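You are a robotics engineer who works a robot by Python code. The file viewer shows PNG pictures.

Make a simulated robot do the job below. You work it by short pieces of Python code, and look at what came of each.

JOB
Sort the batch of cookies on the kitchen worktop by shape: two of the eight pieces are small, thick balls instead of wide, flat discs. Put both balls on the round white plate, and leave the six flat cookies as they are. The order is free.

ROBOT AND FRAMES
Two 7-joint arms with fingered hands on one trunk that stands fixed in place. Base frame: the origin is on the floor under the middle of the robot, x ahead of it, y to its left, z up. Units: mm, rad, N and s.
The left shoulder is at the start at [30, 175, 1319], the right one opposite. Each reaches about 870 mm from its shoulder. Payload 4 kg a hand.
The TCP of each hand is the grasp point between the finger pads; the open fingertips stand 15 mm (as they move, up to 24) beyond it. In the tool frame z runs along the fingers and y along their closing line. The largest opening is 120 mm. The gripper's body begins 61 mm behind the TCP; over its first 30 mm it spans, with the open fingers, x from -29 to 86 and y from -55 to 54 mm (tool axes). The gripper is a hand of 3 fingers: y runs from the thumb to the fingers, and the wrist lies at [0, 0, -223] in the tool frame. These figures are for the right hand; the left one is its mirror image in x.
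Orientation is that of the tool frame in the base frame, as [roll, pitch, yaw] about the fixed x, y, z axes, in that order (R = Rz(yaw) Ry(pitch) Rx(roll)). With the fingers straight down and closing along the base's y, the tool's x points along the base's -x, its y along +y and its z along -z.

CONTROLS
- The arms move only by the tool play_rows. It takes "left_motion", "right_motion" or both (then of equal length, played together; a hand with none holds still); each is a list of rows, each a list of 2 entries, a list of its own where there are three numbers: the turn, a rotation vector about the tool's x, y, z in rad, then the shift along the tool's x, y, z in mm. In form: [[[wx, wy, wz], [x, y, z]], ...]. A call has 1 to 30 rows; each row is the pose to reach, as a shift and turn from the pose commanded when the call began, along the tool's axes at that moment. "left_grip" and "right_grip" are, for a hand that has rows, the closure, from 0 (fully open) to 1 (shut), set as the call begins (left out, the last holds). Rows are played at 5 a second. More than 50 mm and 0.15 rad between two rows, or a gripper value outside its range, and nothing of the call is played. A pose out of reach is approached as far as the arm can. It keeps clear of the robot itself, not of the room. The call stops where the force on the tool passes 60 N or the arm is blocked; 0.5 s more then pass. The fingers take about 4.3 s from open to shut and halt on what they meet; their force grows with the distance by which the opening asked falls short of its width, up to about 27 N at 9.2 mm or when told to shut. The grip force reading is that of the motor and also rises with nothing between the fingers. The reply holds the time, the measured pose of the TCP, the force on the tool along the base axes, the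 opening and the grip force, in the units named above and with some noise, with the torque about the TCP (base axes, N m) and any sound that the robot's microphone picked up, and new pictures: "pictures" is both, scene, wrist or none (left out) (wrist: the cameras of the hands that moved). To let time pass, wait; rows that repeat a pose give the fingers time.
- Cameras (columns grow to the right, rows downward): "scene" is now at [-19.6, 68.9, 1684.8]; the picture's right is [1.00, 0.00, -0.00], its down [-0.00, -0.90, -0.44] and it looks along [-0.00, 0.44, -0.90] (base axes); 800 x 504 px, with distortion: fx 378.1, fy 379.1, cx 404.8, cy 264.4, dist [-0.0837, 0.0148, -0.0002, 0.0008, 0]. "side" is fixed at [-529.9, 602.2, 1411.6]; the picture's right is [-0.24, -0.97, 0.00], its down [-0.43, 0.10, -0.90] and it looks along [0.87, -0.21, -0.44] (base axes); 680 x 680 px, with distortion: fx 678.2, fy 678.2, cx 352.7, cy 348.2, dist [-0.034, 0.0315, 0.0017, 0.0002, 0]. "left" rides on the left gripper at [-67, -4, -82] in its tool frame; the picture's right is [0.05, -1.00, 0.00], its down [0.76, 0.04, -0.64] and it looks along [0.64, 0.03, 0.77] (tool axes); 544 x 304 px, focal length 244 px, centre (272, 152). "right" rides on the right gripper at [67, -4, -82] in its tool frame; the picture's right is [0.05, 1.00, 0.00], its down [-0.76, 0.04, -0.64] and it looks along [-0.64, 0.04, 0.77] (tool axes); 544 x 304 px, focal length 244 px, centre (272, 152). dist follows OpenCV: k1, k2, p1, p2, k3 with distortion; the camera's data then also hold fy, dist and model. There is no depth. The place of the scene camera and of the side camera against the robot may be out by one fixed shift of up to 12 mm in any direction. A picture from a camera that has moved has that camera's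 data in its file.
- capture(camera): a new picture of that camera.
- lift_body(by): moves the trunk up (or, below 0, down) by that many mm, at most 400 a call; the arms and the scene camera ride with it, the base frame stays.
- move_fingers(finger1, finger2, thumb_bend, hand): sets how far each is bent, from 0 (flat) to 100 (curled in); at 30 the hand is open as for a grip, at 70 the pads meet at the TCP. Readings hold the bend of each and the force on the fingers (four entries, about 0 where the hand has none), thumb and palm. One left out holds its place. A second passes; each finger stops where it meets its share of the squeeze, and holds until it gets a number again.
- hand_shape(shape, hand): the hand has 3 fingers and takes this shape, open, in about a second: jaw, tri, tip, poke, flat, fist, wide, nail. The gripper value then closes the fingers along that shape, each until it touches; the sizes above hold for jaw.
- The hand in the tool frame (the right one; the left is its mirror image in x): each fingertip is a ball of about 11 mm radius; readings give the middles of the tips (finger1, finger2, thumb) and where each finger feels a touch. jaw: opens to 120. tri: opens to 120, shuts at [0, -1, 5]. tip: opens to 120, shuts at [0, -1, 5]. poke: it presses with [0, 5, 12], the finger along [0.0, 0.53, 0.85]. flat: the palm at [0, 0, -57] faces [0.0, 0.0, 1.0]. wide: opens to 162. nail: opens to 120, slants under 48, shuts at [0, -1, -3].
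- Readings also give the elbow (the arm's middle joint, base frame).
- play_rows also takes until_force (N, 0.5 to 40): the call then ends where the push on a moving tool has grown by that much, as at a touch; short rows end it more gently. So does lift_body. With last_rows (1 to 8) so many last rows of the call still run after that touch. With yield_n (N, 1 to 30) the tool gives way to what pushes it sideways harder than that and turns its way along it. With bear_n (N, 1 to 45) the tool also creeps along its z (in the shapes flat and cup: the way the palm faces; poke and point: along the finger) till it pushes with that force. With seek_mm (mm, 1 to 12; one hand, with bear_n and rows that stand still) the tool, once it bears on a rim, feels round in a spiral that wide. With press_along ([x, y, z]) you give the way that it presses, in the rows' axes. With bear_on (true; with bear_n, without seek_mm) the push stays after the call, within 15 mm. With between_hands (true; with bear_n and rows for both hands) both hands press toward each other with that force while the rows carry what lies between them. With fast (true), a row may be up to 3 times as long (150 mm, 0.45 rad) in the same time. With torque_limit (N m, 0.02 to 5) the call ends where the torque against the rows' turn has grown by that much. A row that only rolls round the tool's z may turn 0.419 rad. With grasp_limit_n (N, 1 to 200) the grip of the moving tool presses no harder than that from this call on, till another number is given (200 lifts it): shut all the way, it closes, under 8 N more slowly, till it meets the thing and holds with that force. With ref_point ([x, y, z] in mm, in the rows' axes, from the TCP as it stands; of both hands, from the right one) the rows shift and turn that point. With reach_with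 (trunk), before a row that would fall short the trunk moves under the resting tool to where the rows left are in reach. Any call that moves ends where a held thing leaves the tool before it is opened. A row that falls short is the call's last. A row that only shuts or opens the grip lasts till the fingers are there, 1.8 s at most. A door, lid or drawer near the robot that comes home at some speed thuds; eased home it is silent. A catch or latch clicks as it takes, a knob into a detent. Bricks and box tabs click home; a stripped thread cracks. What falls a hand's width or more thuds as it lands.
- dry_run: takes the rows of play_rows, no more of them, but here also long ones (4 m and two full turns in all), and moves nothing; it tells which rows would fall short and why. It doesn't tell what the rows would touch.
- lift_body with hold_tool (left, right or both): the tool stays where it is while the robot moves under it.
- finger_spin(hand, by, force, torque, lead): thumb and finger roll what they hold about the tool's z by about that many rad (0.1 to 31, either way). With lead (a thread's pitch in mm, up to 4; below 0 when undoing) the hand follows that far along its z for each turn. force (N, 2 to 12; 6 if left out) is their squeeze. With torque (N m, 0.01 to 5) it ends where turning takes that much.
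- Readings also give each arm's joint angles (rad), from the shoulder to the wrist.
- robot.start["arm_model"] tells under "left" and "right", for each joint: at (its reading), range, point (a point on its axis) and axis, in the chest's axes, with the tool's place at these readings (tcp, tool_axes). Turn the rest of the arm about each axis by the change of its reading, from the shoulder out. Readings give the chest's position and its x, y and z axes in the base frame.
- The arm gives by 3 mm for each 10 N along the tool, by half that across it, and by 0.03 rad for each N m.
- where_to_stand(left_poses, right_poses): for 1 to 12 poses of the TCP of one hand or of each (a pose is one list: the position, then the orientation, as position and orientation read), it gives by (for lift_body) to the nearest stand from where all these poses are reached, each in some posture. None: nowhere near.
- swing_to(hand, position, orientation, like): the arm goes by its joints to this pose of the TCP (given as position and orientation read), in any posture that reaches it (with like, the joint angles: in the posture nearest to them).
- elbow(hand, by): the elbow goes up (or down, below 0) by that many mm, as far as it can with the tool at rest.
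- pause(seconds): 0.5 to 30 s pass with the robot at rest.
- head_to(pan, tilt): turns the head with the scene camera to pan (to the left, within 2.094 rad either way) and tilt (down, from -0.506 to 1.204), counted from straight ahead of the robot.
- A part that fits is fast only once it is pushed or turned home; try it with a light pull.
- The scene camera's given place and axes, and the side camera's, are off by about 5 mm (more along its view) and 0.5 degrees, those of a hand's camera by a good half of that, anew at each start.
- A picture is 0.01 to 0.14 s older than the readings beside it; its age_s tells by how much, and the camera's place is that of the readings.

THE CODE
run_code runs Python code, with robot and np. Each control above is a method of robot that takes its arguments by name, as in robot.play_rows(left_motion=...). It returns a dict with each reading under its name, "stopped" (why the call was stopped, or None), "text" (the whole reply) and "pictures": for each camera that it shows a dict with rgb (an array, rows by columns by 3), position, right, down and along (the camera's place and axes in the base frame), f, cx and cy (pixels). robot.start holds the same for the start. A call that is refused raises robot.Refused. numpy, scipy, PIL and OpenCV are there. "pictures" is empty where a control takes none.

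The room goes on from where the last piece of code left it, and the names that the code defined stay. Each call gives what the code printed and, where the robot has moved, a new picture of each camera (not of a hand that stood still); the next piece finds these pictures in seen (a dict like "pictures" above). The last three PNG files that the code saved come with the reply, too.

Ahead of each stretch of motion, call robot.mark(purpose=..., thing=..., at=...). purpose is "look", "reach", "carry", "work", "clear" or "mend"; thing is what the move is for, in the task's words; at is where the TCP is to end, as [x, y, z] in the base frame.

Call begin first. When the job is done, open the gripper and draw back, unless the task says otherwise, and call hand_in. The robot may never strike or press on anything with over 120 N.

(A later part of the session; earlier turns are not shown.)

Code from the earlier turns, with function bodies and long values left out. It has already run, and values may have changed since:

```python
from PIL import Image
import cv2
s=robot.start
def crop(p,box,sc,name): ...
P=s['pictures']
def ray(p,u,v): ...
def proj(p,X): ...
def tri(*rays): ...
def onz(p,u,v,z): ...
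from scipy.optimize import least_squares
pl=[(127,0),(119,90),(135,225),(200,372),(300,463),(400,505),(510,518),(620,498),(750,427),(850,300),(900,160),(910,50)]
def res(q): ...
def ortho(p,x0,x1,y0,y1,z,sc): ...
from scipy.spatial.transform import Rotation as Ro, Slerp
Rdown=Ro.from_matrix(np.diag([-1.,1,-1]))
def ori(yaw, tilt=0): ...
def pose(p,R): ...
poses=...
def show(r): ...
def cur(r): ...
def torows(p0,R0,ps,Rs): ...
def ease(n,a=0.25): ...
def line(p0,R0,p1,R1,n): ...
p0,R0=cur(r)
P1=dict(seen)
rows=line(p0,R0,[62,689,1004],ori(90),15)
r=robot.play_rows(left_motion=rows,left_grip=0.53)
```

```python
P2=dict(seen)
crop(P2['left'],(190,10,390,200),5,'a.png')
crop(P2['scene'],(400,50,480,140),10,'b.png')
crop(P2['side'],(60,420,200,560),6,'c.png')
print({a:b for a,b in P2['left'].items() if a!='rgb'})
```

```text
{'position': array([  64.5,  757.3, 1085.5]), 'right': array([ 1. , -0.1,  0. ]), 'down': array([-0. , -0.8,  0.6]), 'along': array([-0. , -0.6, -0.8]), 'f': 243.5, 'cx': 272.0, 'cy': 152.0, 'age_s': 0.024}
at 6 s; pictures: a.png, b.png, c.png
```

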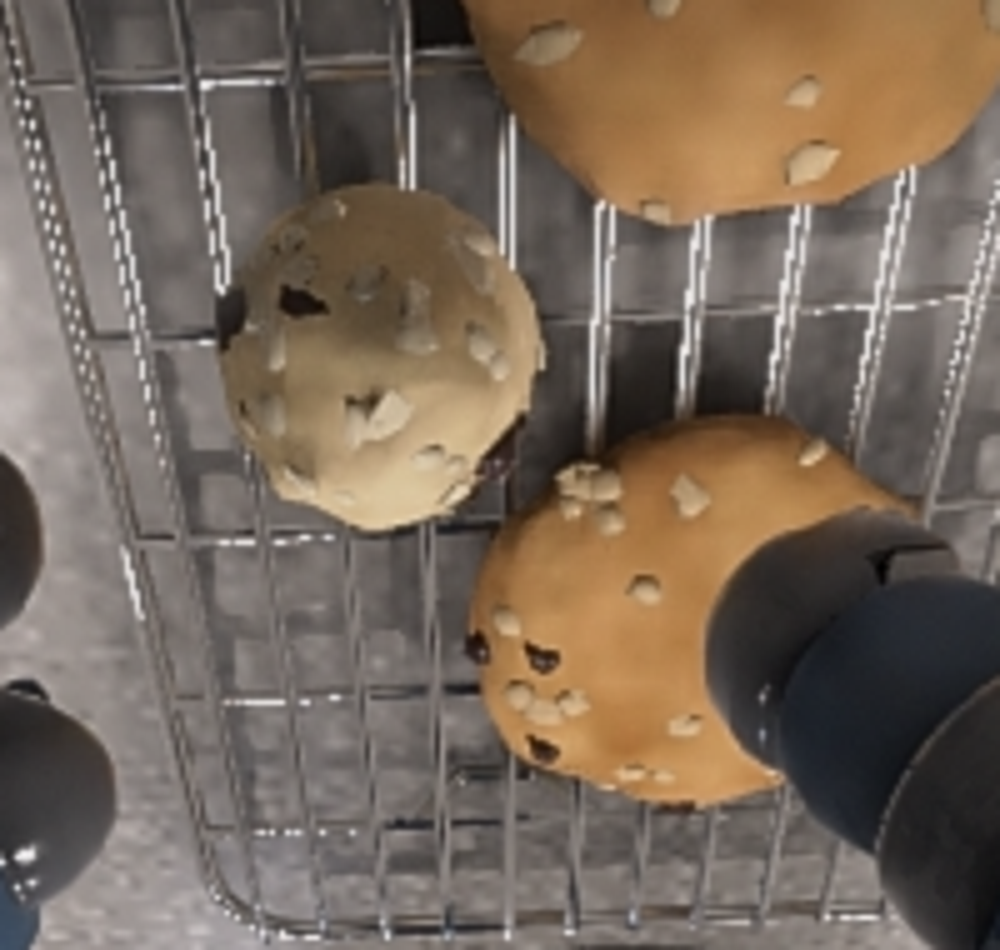

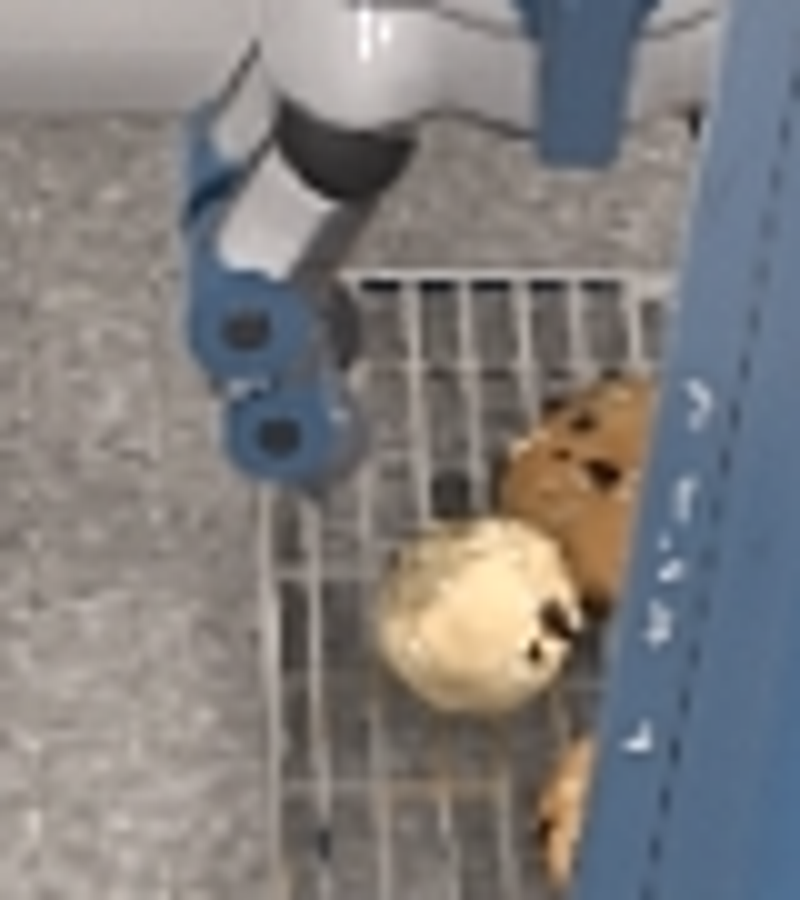

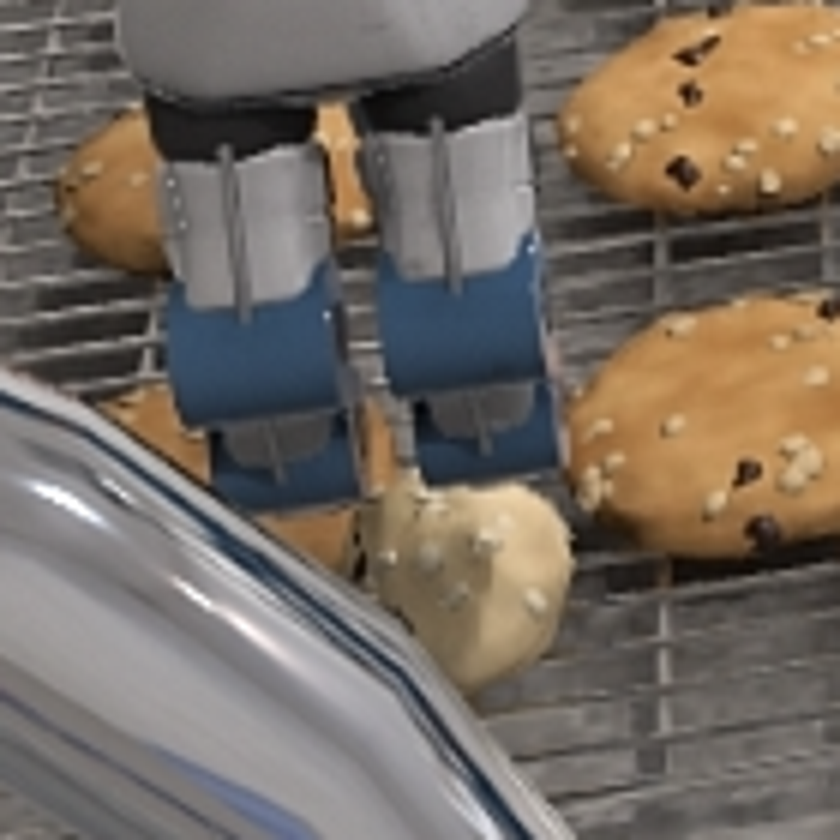

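```python
rl=ray(P2['left'],190+381/5,10+355/5);rs=ray(P['side'],136.3,516.3);rl0=ray(P['left'],97,77.3);rc=ray(P2['scene'],447.9,111.6)
print(tri(rl,rs),tri(rl,rl0),tri(rl,rc),tri(rl,rs,rl0,rc))
X=tri(rl,rs,rl0,rc)[0]
def ang(p,a,b): return np.arccos(ray(p,*a)[1]@ray(p,*b)[1])
D=np.linalg.norm(X-rl[0])
print('diam',2*D*np.sin(ang(P2['left'],(190+220/5,81),(190+542/5,81))/2),2*D*np.sin(ang(P2['left'],(266,10+184/5),(266,10+529/5))/2))
print('on z',onz(P2['left'],190+381/5,10+355/5,X[2]))
print('rack corner',tri(ray(P2['left'],190+228/5,10+915/5),ray(P['left'],783/4,372/4)),tri(ray(P2['left'],190+228/5,10+915/5),ray(P['side'],1045/4,340+772/4)))
print('chip on cookie',tri(ray(P2['left'],190+542/5,10+657/5),ray(P['left'],508/4,239/4),ray(P['side'],738/4,340+635/4)))
p0,R0=cur(r)
im=cv2.resize(P2['left']['rgb'],None,fx=2.5,fy=2.5,interpolation=cv2.INTER_CUBIC)
for t in r['left_fingertips']:
    T=p0+R0.apply(t);uv=proj(P2['left'],T)[0];d=(T-P2['left']['position'])@P2['left']['along']
    cv2.circle(im,tuple(int(a) for a in uv*2.5),int(11/d*243.5*2.5),(0,255,0),1)
Image.fromarray(im).save('a.png')
im=ortho(P2['left'],0,170,590,760,931,5)
for t in r['left_fingertips']:
    T=p0+R0.apply(t);cv2.circle(im,(int(T[0]*5),int((760-T[1])*5)),55,(255,0,255),1)
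Image.fromarray(im).save('b.png')
```

```text
(array([ 59. , 692.4, 945. ]), [2.3, 2.3]) (array([ 58.8, 692.7, 939.7]), [1.0, 1.0]) (array([ 63.7, 691.9, 940.4]), [5.8, 5.8]) (array([ 62.9, 691.2, 942.2]), [5.4, 1.1, 2.1, 6.5])
diam 39.74461135530155 40.95328547428329
on z [ 58.  693.5 942.2]
rack corner (array([ 19.2, 567.3, 922.7]), [1.5, 1.5]) (array([ 20.3, 568.2, 928.3]), [3.6, 3.6])
chip on cookie (array([ 80.9, 641.5, 940.3]), [2.5, 1.4, 2.3])
at 6 s; pictures: a.png, b.png
```

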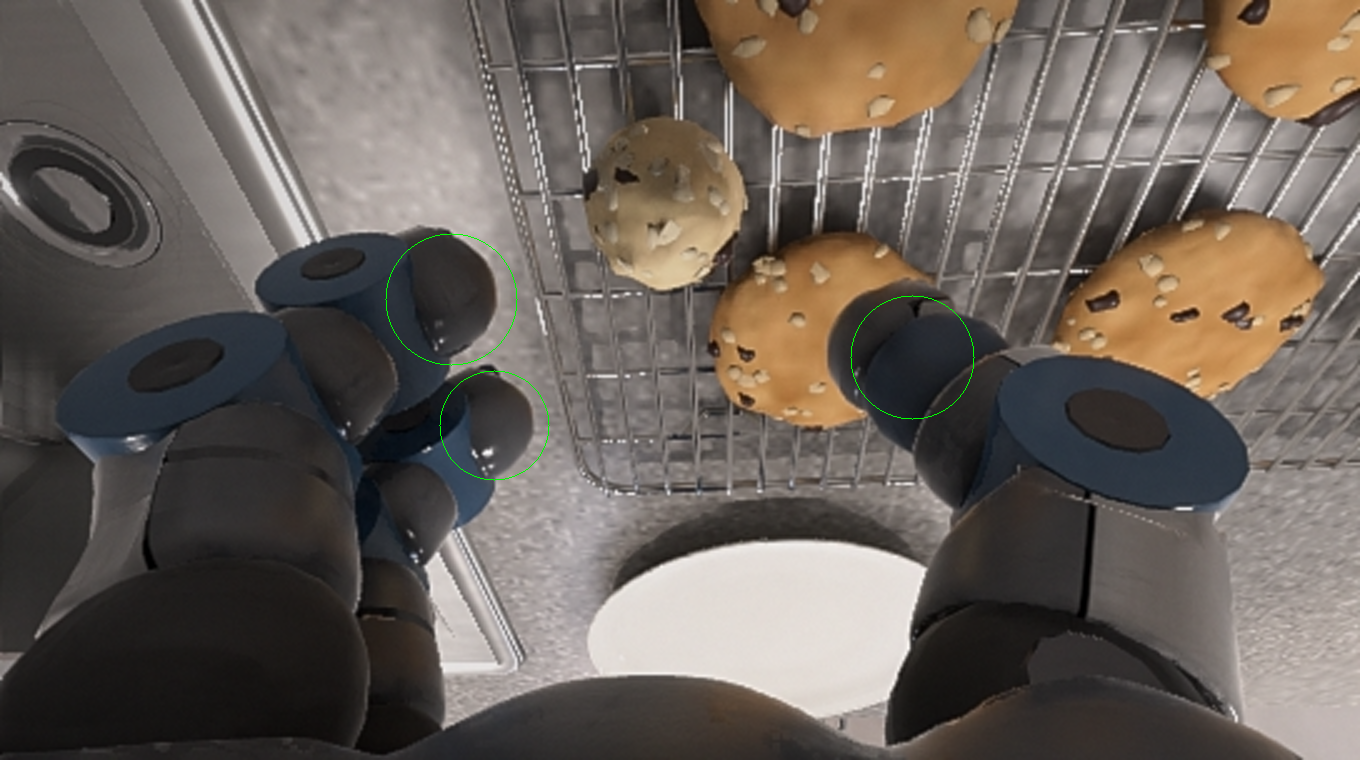

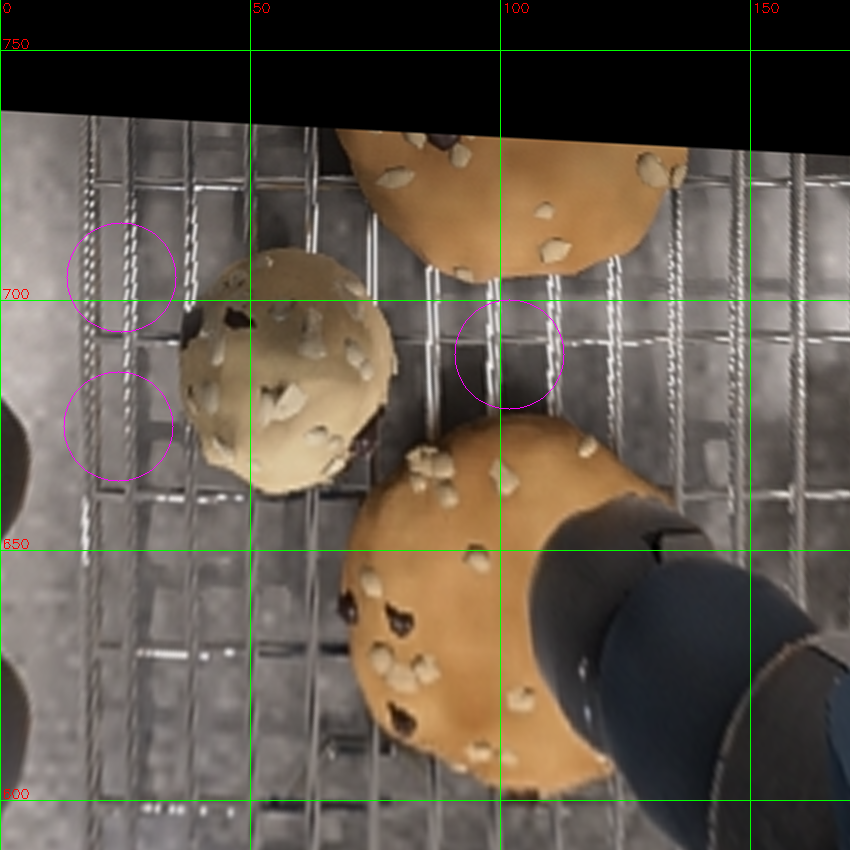

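```python
def fix(p):
    q=dict(p);q['position']=np.array(p['position'])+3.5*np.array(p['right'])+1.8*np.array(p['down']);return q
print(tri(ray(fix(P2['left']),190+381/5,10+355/5),ray(fix(P['left']),97,77.3)),tri(ray(fix(P2['left']),190+381/5,10+355/5),rs))
print(tri(ray(fix(P2['left']),190+228/5,10+915/5),ray(fix(P['left']),783/4,372/4)))
cmd_p=np.array([62,689,1004.]);cmd_R=ori(90)
tgt=np.array([61.5,691,946.5])
robot.mark(purpose='reach',thing='first ball (sink end of the rack)',at=tgt.tolist())
r=robot.play_rows(left_motion=line(cmd_p,cmd_R,tgt,ori(90),8),until_force=4);show(r)
```

```text
(array([ 59.7, 690.1, 940.3]), [1.6, 1.6]) (array([ 61.7, 691.4, 943.9]), [0.8, 0.8])
(array([ 20. , 563.9, 923.5]), [0.9, 0.9])
stopped None
t 8.9
left_position [59.5, 690.2, 947.2]
left_orientation [-3.139, -0.004, -1.572]
left_ft_force [-0.2, -0.2, -0.7]
left_grip_width 56.4
left_grasp_force 0.1
left_finger forces [0.0, 0.1, 0.1, 0.0, 0.1, 0.0]
left_fingertips [[-15.4, 37.6, 4.7], [14.4, 38.1, 5.5], [0.1, -40.1, 3.5]]
left_joint angles [1.127, 0.475, -0.543, 1.497, 0.312, 0.897, 1.407]
left_elbow [88.4, 430.4, 1333.3]
chest position [0.4, -0.9, 1128.8]
left joints allow a turn about the tool's z of [5.236, -2.094]
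at 9 s; pictures: scene, left, side
```

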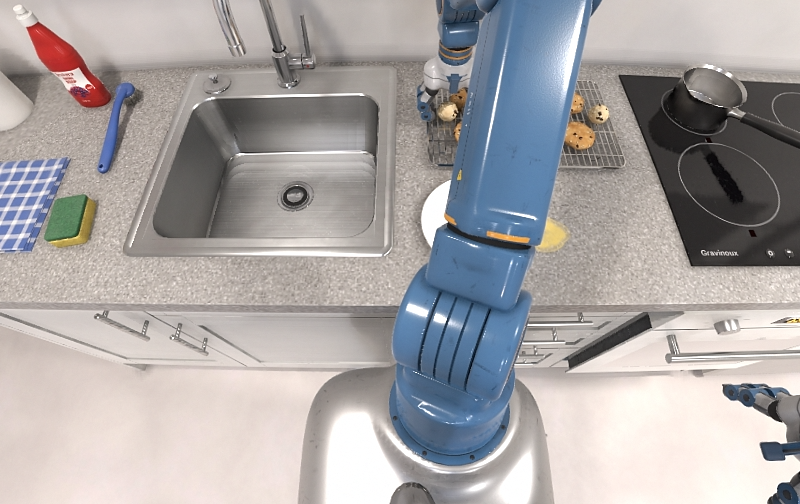

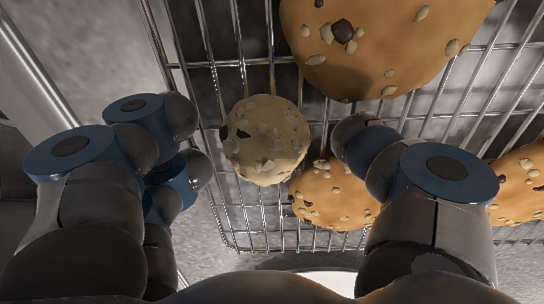

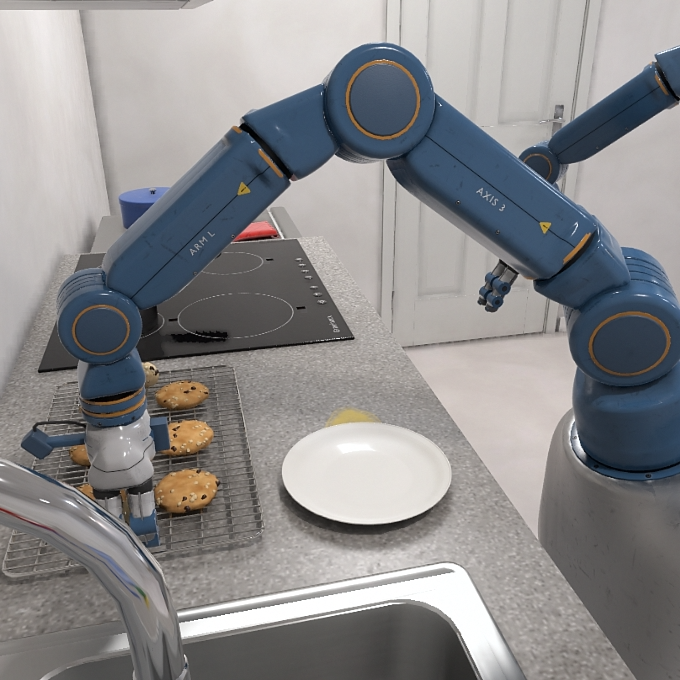

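```python
P3=dict(seen);cmd_p=tgt.copy()
XA=tri(ray(fix(P2['left']),190+381/5,10+355/5),ray(fix(P3['left']),265,140));print(XA)
p0,R0=cur(r);print('ball in tool',R0.inv().apply(XA[0]-p0))
Z=[[0,0,0],[0,0,0]]
r=robot.play_rows(left_motion=[Z],left_grip=1.0,grasp_limit_n=5);show(r)
```

```text
(array([ 61. , 694.6, 949.3]), [0.6, 0.6])
ball in tool [-4.4 -1.5 -2.1]
stopped None
t 10.6
left_position [59.6, 690.4, 947.7]
left_orientation [-3.139, -0.004, -1.572]
left_ft_force [-0.5, 0.2, 0.2]
left_grip_width 29.3
left_grasp_force 4.4
left_finger forces [1.4, 1.4, 0.1, 0.0, 3.0, 0.1]
left_fingertips [[-14.8, 25.2, 6.0], [14.7, 25.2, 4.9], [0.4, -27.5, 2.4]]
left_joint angles [1.126, 0.475, -0.543, 1.497, 0.312, 0.897, 1.407]
left_elbow [89.8, 430.9, 1340.3]
chest position [0.4, -0.8, 1128.8]
left_mean force [-0.13, 0.23, 0.19]
left_touch [[-9.9, 18.1, 7.5], [9.5, 17.8, 7.1], [0.4, -16.6, 6.3]]
right_mean force [-0.12, 0.13, 0.12]
left joints allow a turn about the tool's z of [5.236, -2.094]
at 11 s; pictures: scene, left, side
```

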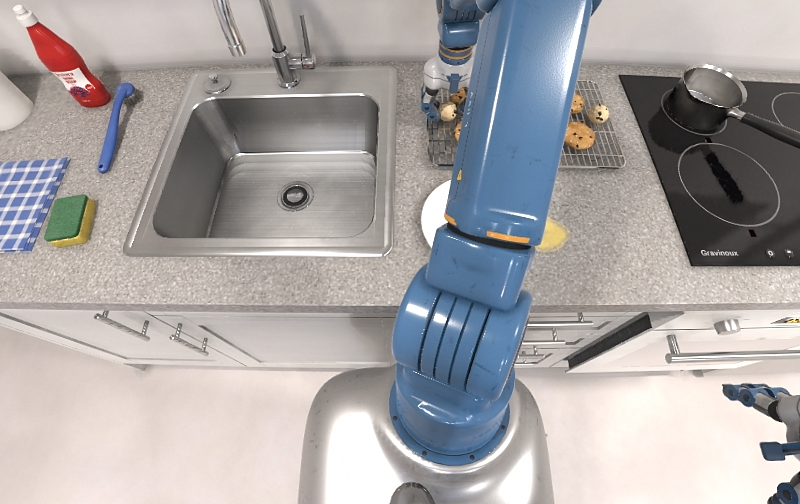

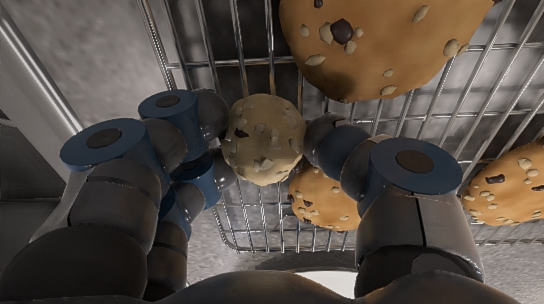

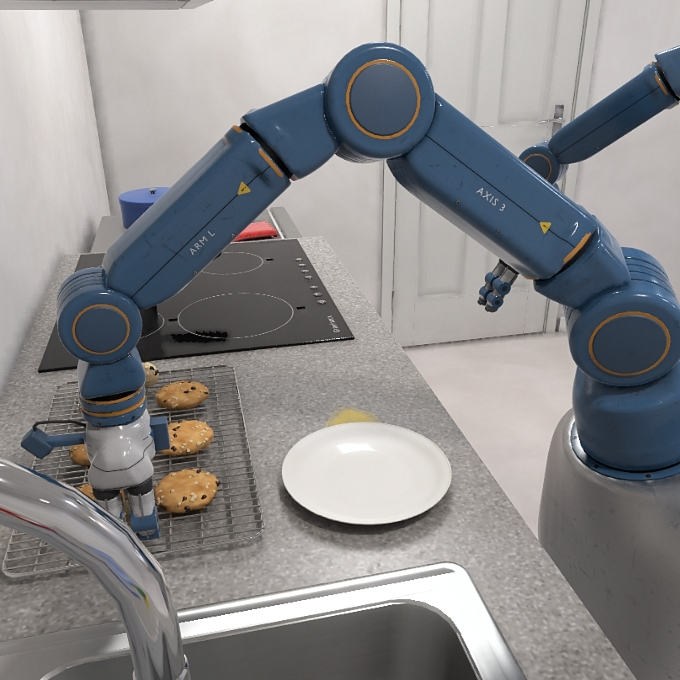

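```python
pl1=[(153,0),(140,60),(148,108),(180,157),(230,190),(290,201),(350,189),(385,167),(438,107),(451,50),(444,0)]
def res(q):
    r=[]
    for u,v in pl1: X=onz(fix(P1['left']),u,v,q[2]); r.append(np.hypot(*(X[:2]-q[:2]))-q[3])
    for u,v in pl: X=onz(fix(P['left']),180+u/5,v/5,q[2]); r.append(np.hypot(*(X[:2]-q[:2]))-q[3])
    return r
f=least_squares(res,[100,440,930,100]);print('plate',f.x,np.abs(f.fun).max())
C=f.x[:2].copy();assert np.hypot(*(C-[100,433]))<10
from scipy.interpolate import BSpline
def curve(ctrl,n,a=0.25):
    c=np.array(ctrl,float);k=min(2,len(c)-1);m=len(c)-k
    b=BSpline(np.r_[[0]*k,np.linspace(0,1,m+1),[1]*k],c,k)
    t=np.linspace(0,1,600);Q=b(t);L=np.r_[0,np.cumsum(np.linalg.norm(np.diff(Q,axis=0),axis=1))]
    return b(np.interp(ease(n,a)*L[-1],L,t))
def turns(R0,R1,n,i0,i1):
    sl=Slerp([0,1],Ro.concatenate([R0,R1]));e=np.r_[np.zeros(i0),ease(i1-i0,0.2),np.ones(n-i1)]
    return [sl(min(x,1)) for x in e]
placeA=np.array([C[0]-27,C[1]+5]);RA=ori(0)
n=21
ps_=curve([cmd_p,[cmd_p[0],cmd_p[1],1003],[66,570,1003],[*placeA,1000],[*placeA,957]],n,0.35)
print(ps_)
rows=torows(cmd_p,cmd_R,ps_,turns(cmd_R,RA,n,4,19))
d=robot.dry_run(left_motion=rows)['text'];print(d)
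if d.startswith('every row'):
    robot.mark(purpose='carry',thing='first ball, to the round white plate',at=[float(placeA[0]),float(placeA[1]),938])
    r=robot.play_rows(left_motion=rows);show(r);cmd_p=ps_[-1];cmd_R=RA
```

```text
plate [ 97.4 429.2 930.  100.7] 1.864677155683438
[[  61.5  691.   948.1]
 [  61.5  690.8  952.8]
 [  61.5  689.9  960.6]
 [  61.6  687.2  971.2]
 [  61.9  680.6  983.6]
 [  62.4  667.7  994.9]
 [  63.1  648.5 1001.5]
 [  63.9  625.7 1003. ]
 [  64.8  602.7 1002.9]
 [  65.6  579.6 1002.7]
 [  66.4  556.6 1002.5]
 [  67.2  533.5 1002.1]
 [  67.9  510.5 1001.7]
 [  68.7  487.6 1000.6]
 [  69.3  467.6  996.9]
 [  69.9  451.8  990. ]
 [  70.2  441.4  980.6]
 [  70.4  436.3  970.9]
 [  70.4  434.6  963.3]
 [  70.4  434.3  958.6]
 [  70.4  434.2  957. ]]
every row is in reach
left fingertips at the last pose, as now bent (base frame): [[85.0, 459.0, 952.0], [55.0, 459.0, 952.0], [70.0, 407.0, 954.0]]
stopped stopped in row 5 (left hand): the held thing left the tool; the commanded pose is now the measured one
t 11.8
left_position [61.1, 682.1, 981.7]
left_orientation [-3.138, 0.001, -1.59]
left_ft_force [-0.2, 0.4, 0.5]
left_grip_width 20.5
left_grasp_force 0.0
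left_finger forces [0.0, 0.0, 0.1, 0.0, 0.1, 0.0]
left_fingertips [[-15.2, 21.0, 5.1], [15.7, 20.8, 5.6], [-0.4, -20.7, 3.7]]
left_joint angles [1.086, 0.394, -0.567, 1.518, 0.267, 0.942, 1.422]
left_elbow [85.1, 414.5, 1355.6]
chest position [0.2, -0.9, 1128.7]
left joints allow a turn about the tool's z of [5.061, -2.094]
stopped in row 5 (left hand) the held thing left the tool; the commanded pose is now the measured one
at 12 s; pictures: scene, left, side
```

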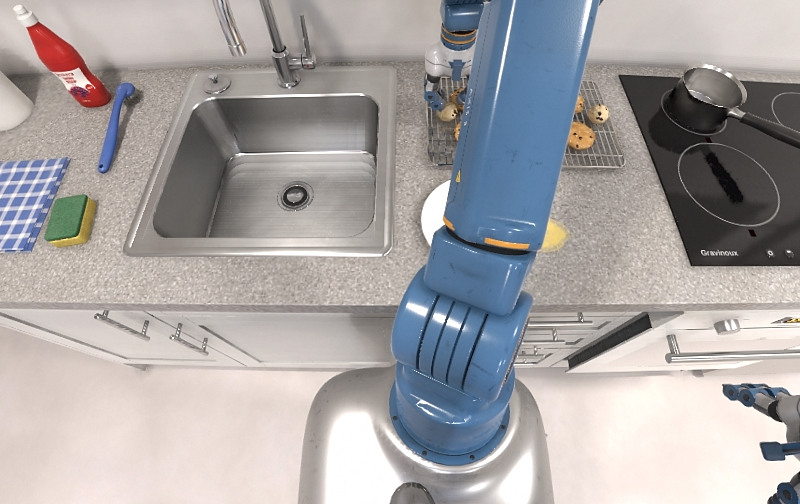

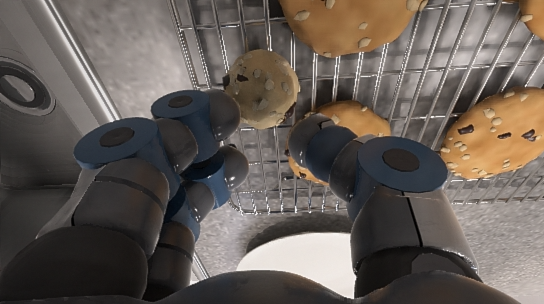

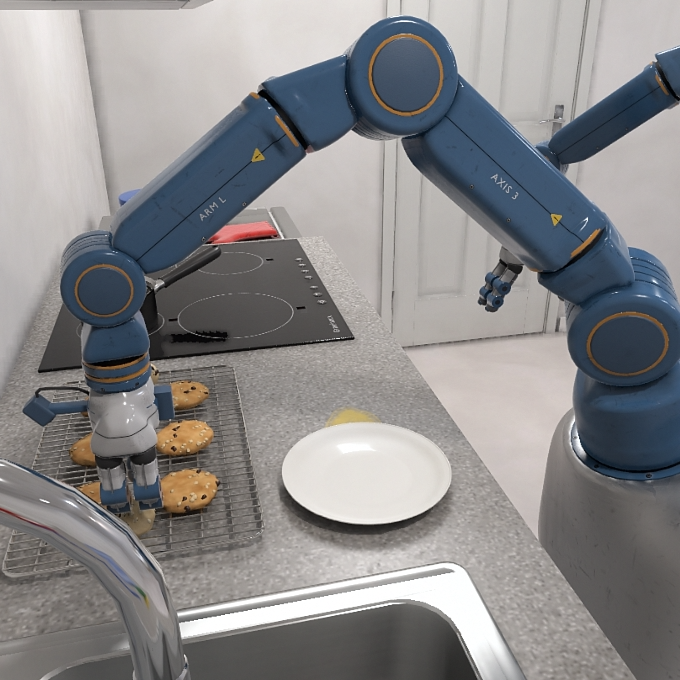

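```python
P4=dict(seen)
crop(P3['left'],(140,0,440,280),4,'a.png')
crop(P4['left'],(140,0,440,280),4,'b.png')
crop(P2['left'],(140,0,440,280),4,'c.png')
```

```text
at 12 s; pictures: a.png, b.png, c.png
```

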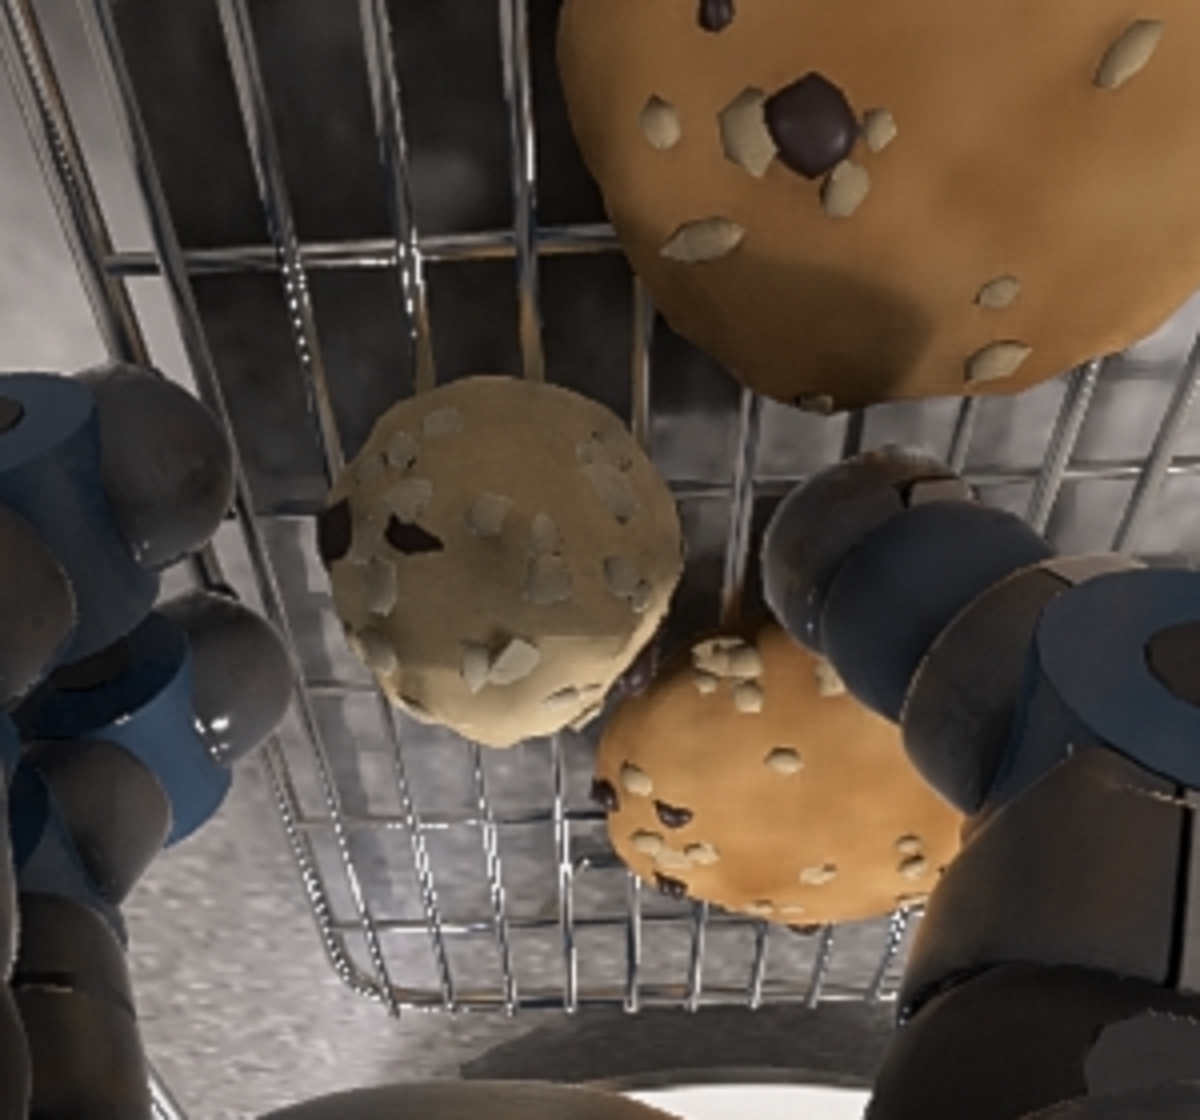

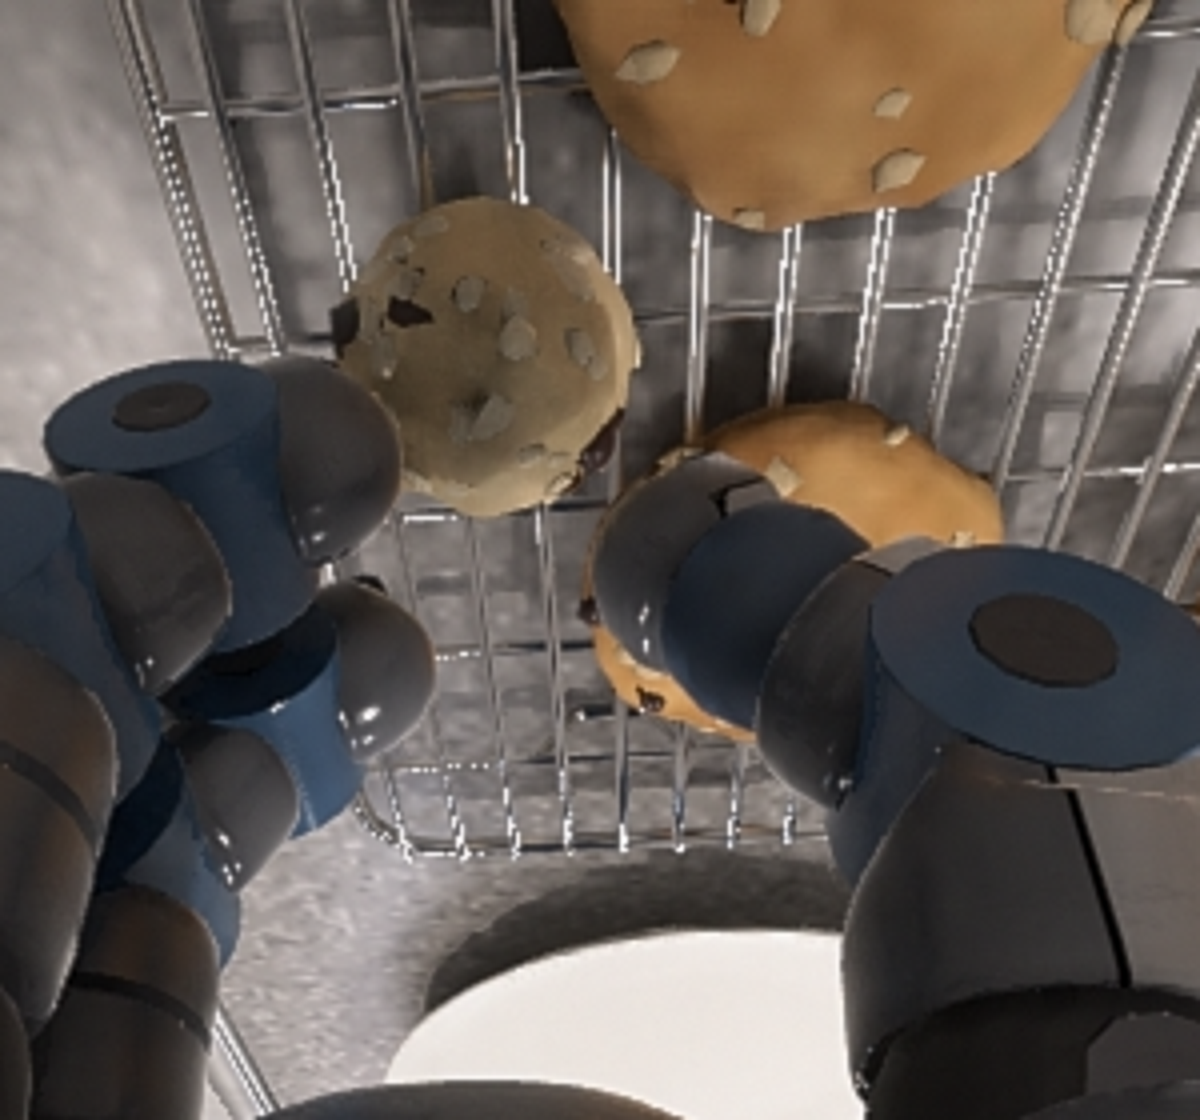

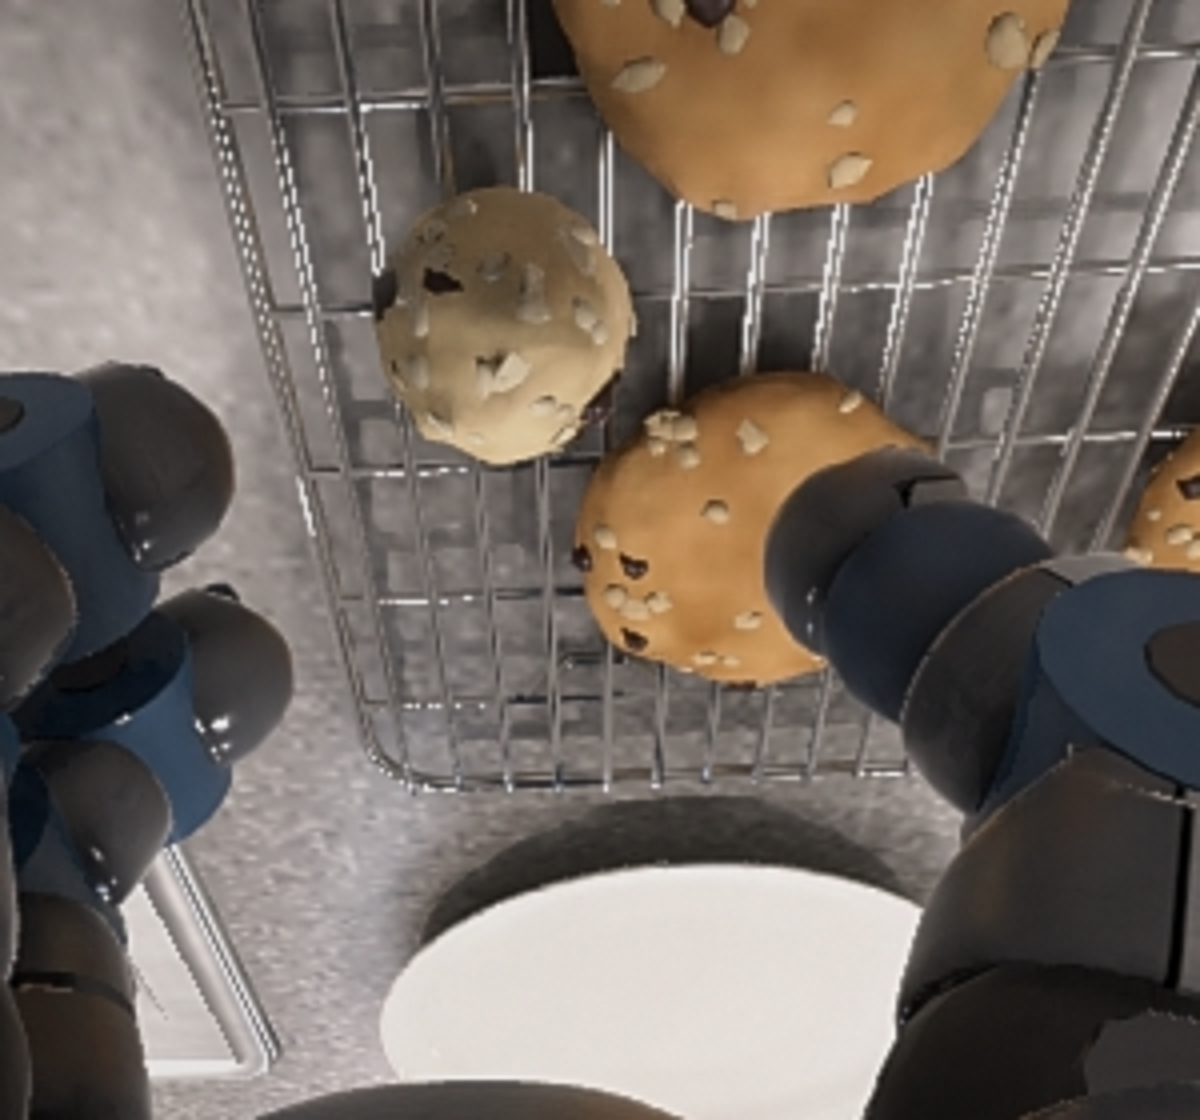

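```python
def rr(p,u,v): return ray(fix(p),140+u/4,v/4)
for a,b,c in (((290,258),(316,103),(355,103)),((524,243),(508,82),(522,90)),((570,1012),(569,855),(558,790)),((998,360),(897,170),(849,170)),((703,240),(647,63),(638,75))):
    print(tri(rr(P3['left'],*a),rr(P4['left'],*b),rr(P2['left'],*c)))
print('ball then/now',onz(fix(P3['left']),265,140,940),onz(fix(P2['left']),140+505/4,325/4,940),onz(fix(P4['left']),140+485/4,357/4,940))
cmd_p,cmd_R=cur(r)
tgt=np.array([61,690.3,937.0])
robot.mark(purpose='mend',thing='first ball (slid out; grip it lower)',at=tgt.tolist())
n=10
ps_=curve([cmd_p,[tgt[0],tgt[1],974],[tgt[0],tgt[1],960],tgt],n,0.3)
r=robot.play_rows(left_motion=torows(cmd_p,cmd_R,ps_,turns(cmd_R,ori(90),n,0,5)),left_grip=0.53,until_force=2.5);show(r)
```

```text
(array([ 41.7, 721.5, 934.3]), [0.1, 0.6, 0.6])
(array([ 65.1, 722.4, 936.2]), [0.6, 0.5, 0.9])
(array([ 65.1, 562.8, 930.5]), [0.7, 0.4, 0.7])
(array([111.3, 710. , 939.9]), [0.8, 0.4, 1.1])
(array([ 80.7, 724.7, 944. ]), [0.5, 0.6, 1.0])
ball then/now [ 59.7 687.6 940. ] [ 61.3 690.3 940. ] [ 59.1 689.2 940. ]
stopped stopped in row 9 (left hand): the force on the tool changed by as much as was asked; the commanded pose now lies on the row's line, as far along as the tool got
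t 14.6
left_position [62.5, 690.7, 945.2]
left_orientation [-3.141, -0.002, -1.573]
left_ft_force [1.0, 0.0, 0.5]
left_grip_width 56.2
left_grasp_force 0.0
left_finger forces [0.3, 0.4, 0.0, 0.1, 0.6, 0.0]
left_fingertips [[-14.7, 37.8, 5.7], [14.3, 39.0, 4.8], [0.1, -39.6, 2.8]]
left_joint angles [1.121, 0.482, -0.55, 1.494, 0.319, 0.895, 1.407]
left_elbow [89.6, 431.7, 1333.6]
chest position [0.3, -0.7, 1128.6]
left_touch [None, [13.5, 37.4, 17.1], [-3.4, -43.1, 17.0]]
left joints allow a turn about the tool's z of [5.236, -2.094]
stopped in row 9 (left hand) the force on the tool changed by as much as was asked; the commanded pose now lies on the row's line, as far along as the tool got
at 15 s; pictures: scene, left, side
```

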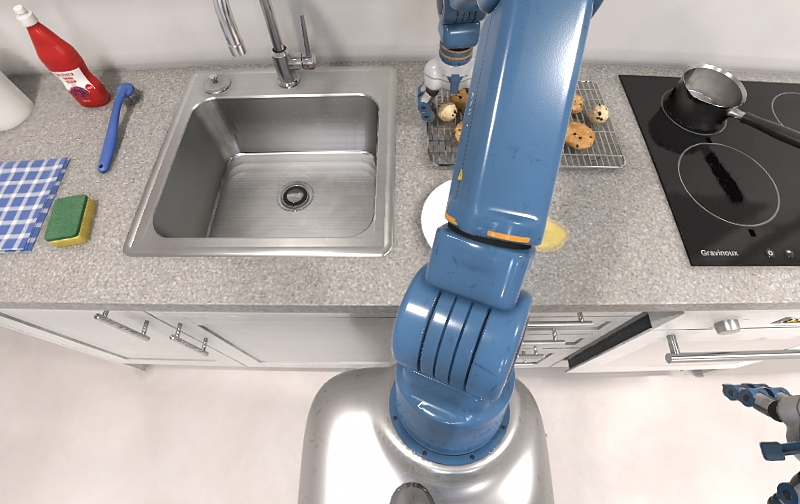

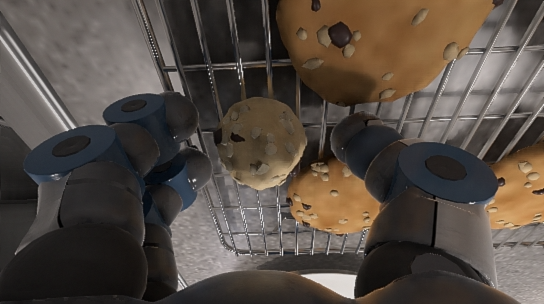

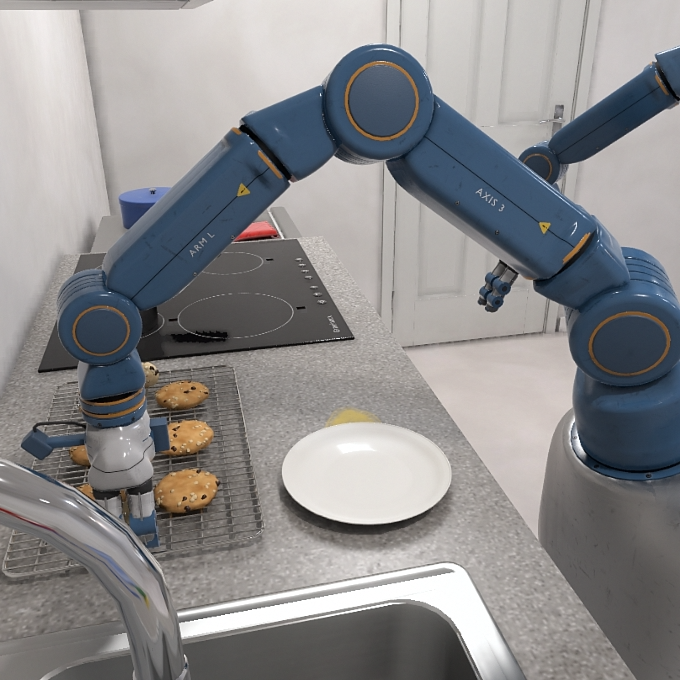

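```python
P5=dict(seen)
r=robot.play_rows(left_motion=[Z],left_grip=1.0,grasp_limit_n=8);show(r);print(r['left_bend'],r['left_torque'])
c=robot.capture(camera='left')['pictures']['left'];crop(c,(140,40,400,240),5,'a.png')
c=robot.capture(camera='scene')['pictures']['scene'];crop(c,(405,70,475,140),12,'b.png')
```

```text
stopped None
t 16.7
left_position [62.5, 690.8, 945.1]
left_orientation [-3.141, -0.004, -1.573]
left_ft_force [-1.0, 0.0, 0.7]
left_grip_width 29.8
left_grasp_force 8.2
left_finger forces [3.3, 3.2, 0.1, 0.0, 7.7, 0.0]
left_fingertips [[-16.1, 25.2, 4.7], [15.4, 25.0, 4.9], [-0.2, -25.5, 2.9]]
left_joint angles [1.121, 0.482, -0.548, 1.494, 0.319, 0.895, 1.405]
left_elbow [89.6, 431.7, 1333.6]
chest position [0.3, -0.5, 1128.7]
left_mean force [0.3, -0.05, 1.58]
left_touch [[-10.4, 18.1, 5.1], [11.3, 17.8, 5.7], [0.3, -18.2, 7.7]]
right_mean force [-0.07, 0.18, 0.01]
left joints allow a turn about the tool's z of [5.236, -2.094]
[61.0, 60.0, 60.0] [0.01, 0.0, 0.0]
at 17 s; pictures: scene, left, side, a.png, b.png
```

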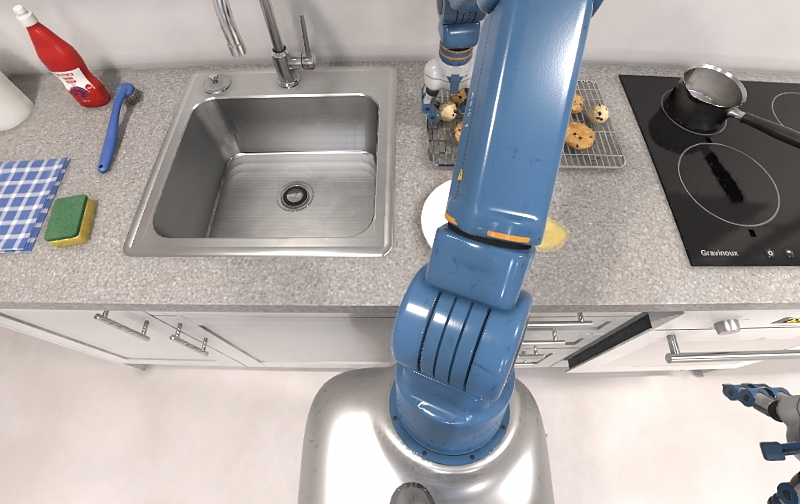

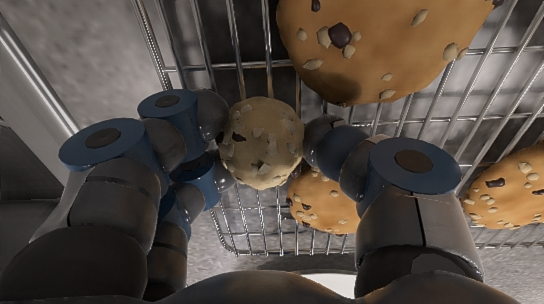

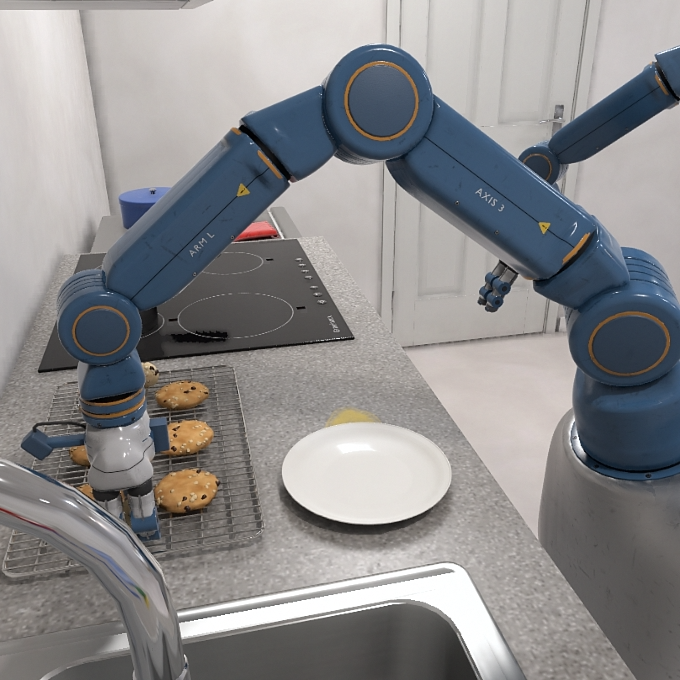

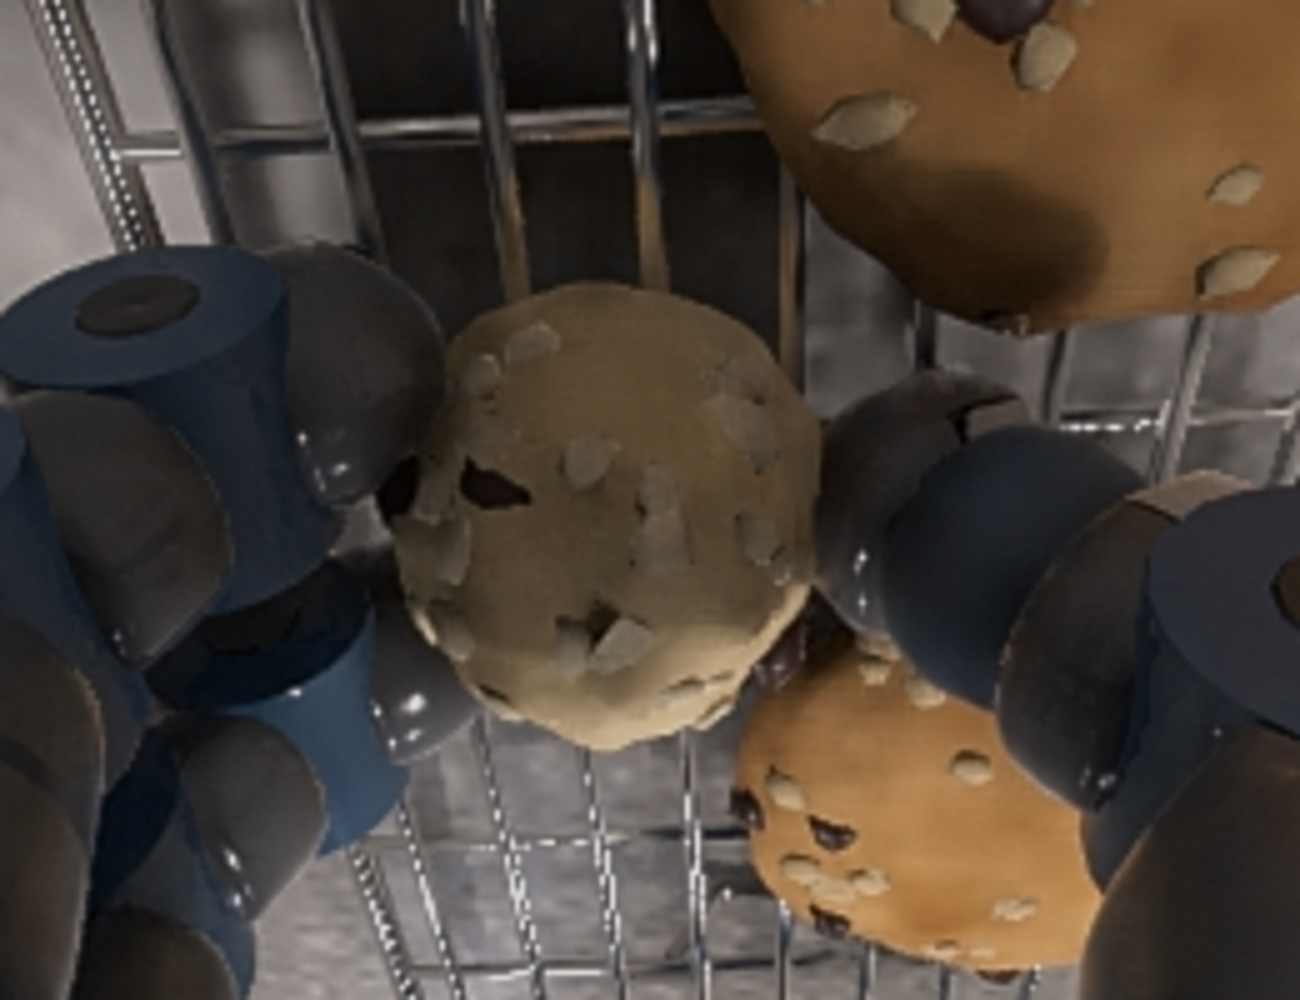

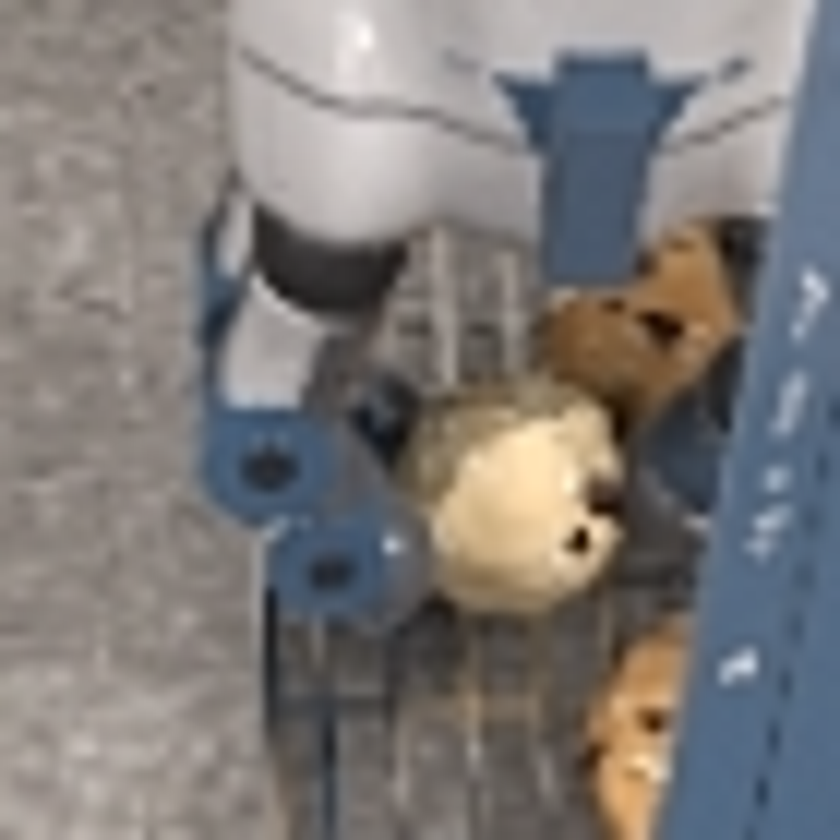

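```python
P6=dict(seen)
cmd_p,_=cur(r);cmd_p[:2]=[61,690.3];cmd_R=ori(90)
robot.mark(purpose='carry',thing='first ball, to the round white plate',at=[float(placeA[0]),float(placeA[1]),932])
tgt=cmd_p+[0,0,16]
r=robot.play_rows(left_motion=line(cmd_p,cmd_R,tgt,cmd_R,5));show(r);cmd_p=tgt
c=robot.capture(camera='left')['pictures']['left'];crop(c,(140,40,400,240),5,'a.png')
```

```text
stopped None
t 18.2
left_position [61.9, 691.0, 960.6]
left_orientation [-3.141, -0.002, -1.573]
left_ft_force [0.1, 0.0, -0.5]
left_grip_width 28.9
left_grasp_force 8.6
left_finger forces [3.7, 4.0, 0.0, 0.1, 7.0, 0.0]
left_fingertips [[-16.1, 25.2, 4.7], [15.4, 25.0, 4.9], [-0.2, -25.5, 2.9]]
left_joint angles [1.108, 0.456, -0.56, 1.485, 0.304, 0.929, 1.419]
left_elbow [92.2, 428.3, 1341.0]
chest position [0.3, -0.4, 1128.7]
left_touch [[-10.8, 18.0, 4.6], [10.7, 17.7, 5.8], [0.5, -16.6, 5.1]]
left joints allow a turn about the tool's z of [5.236, -2.094]
at 18 s; pictures: scene, left, side, a.png
```

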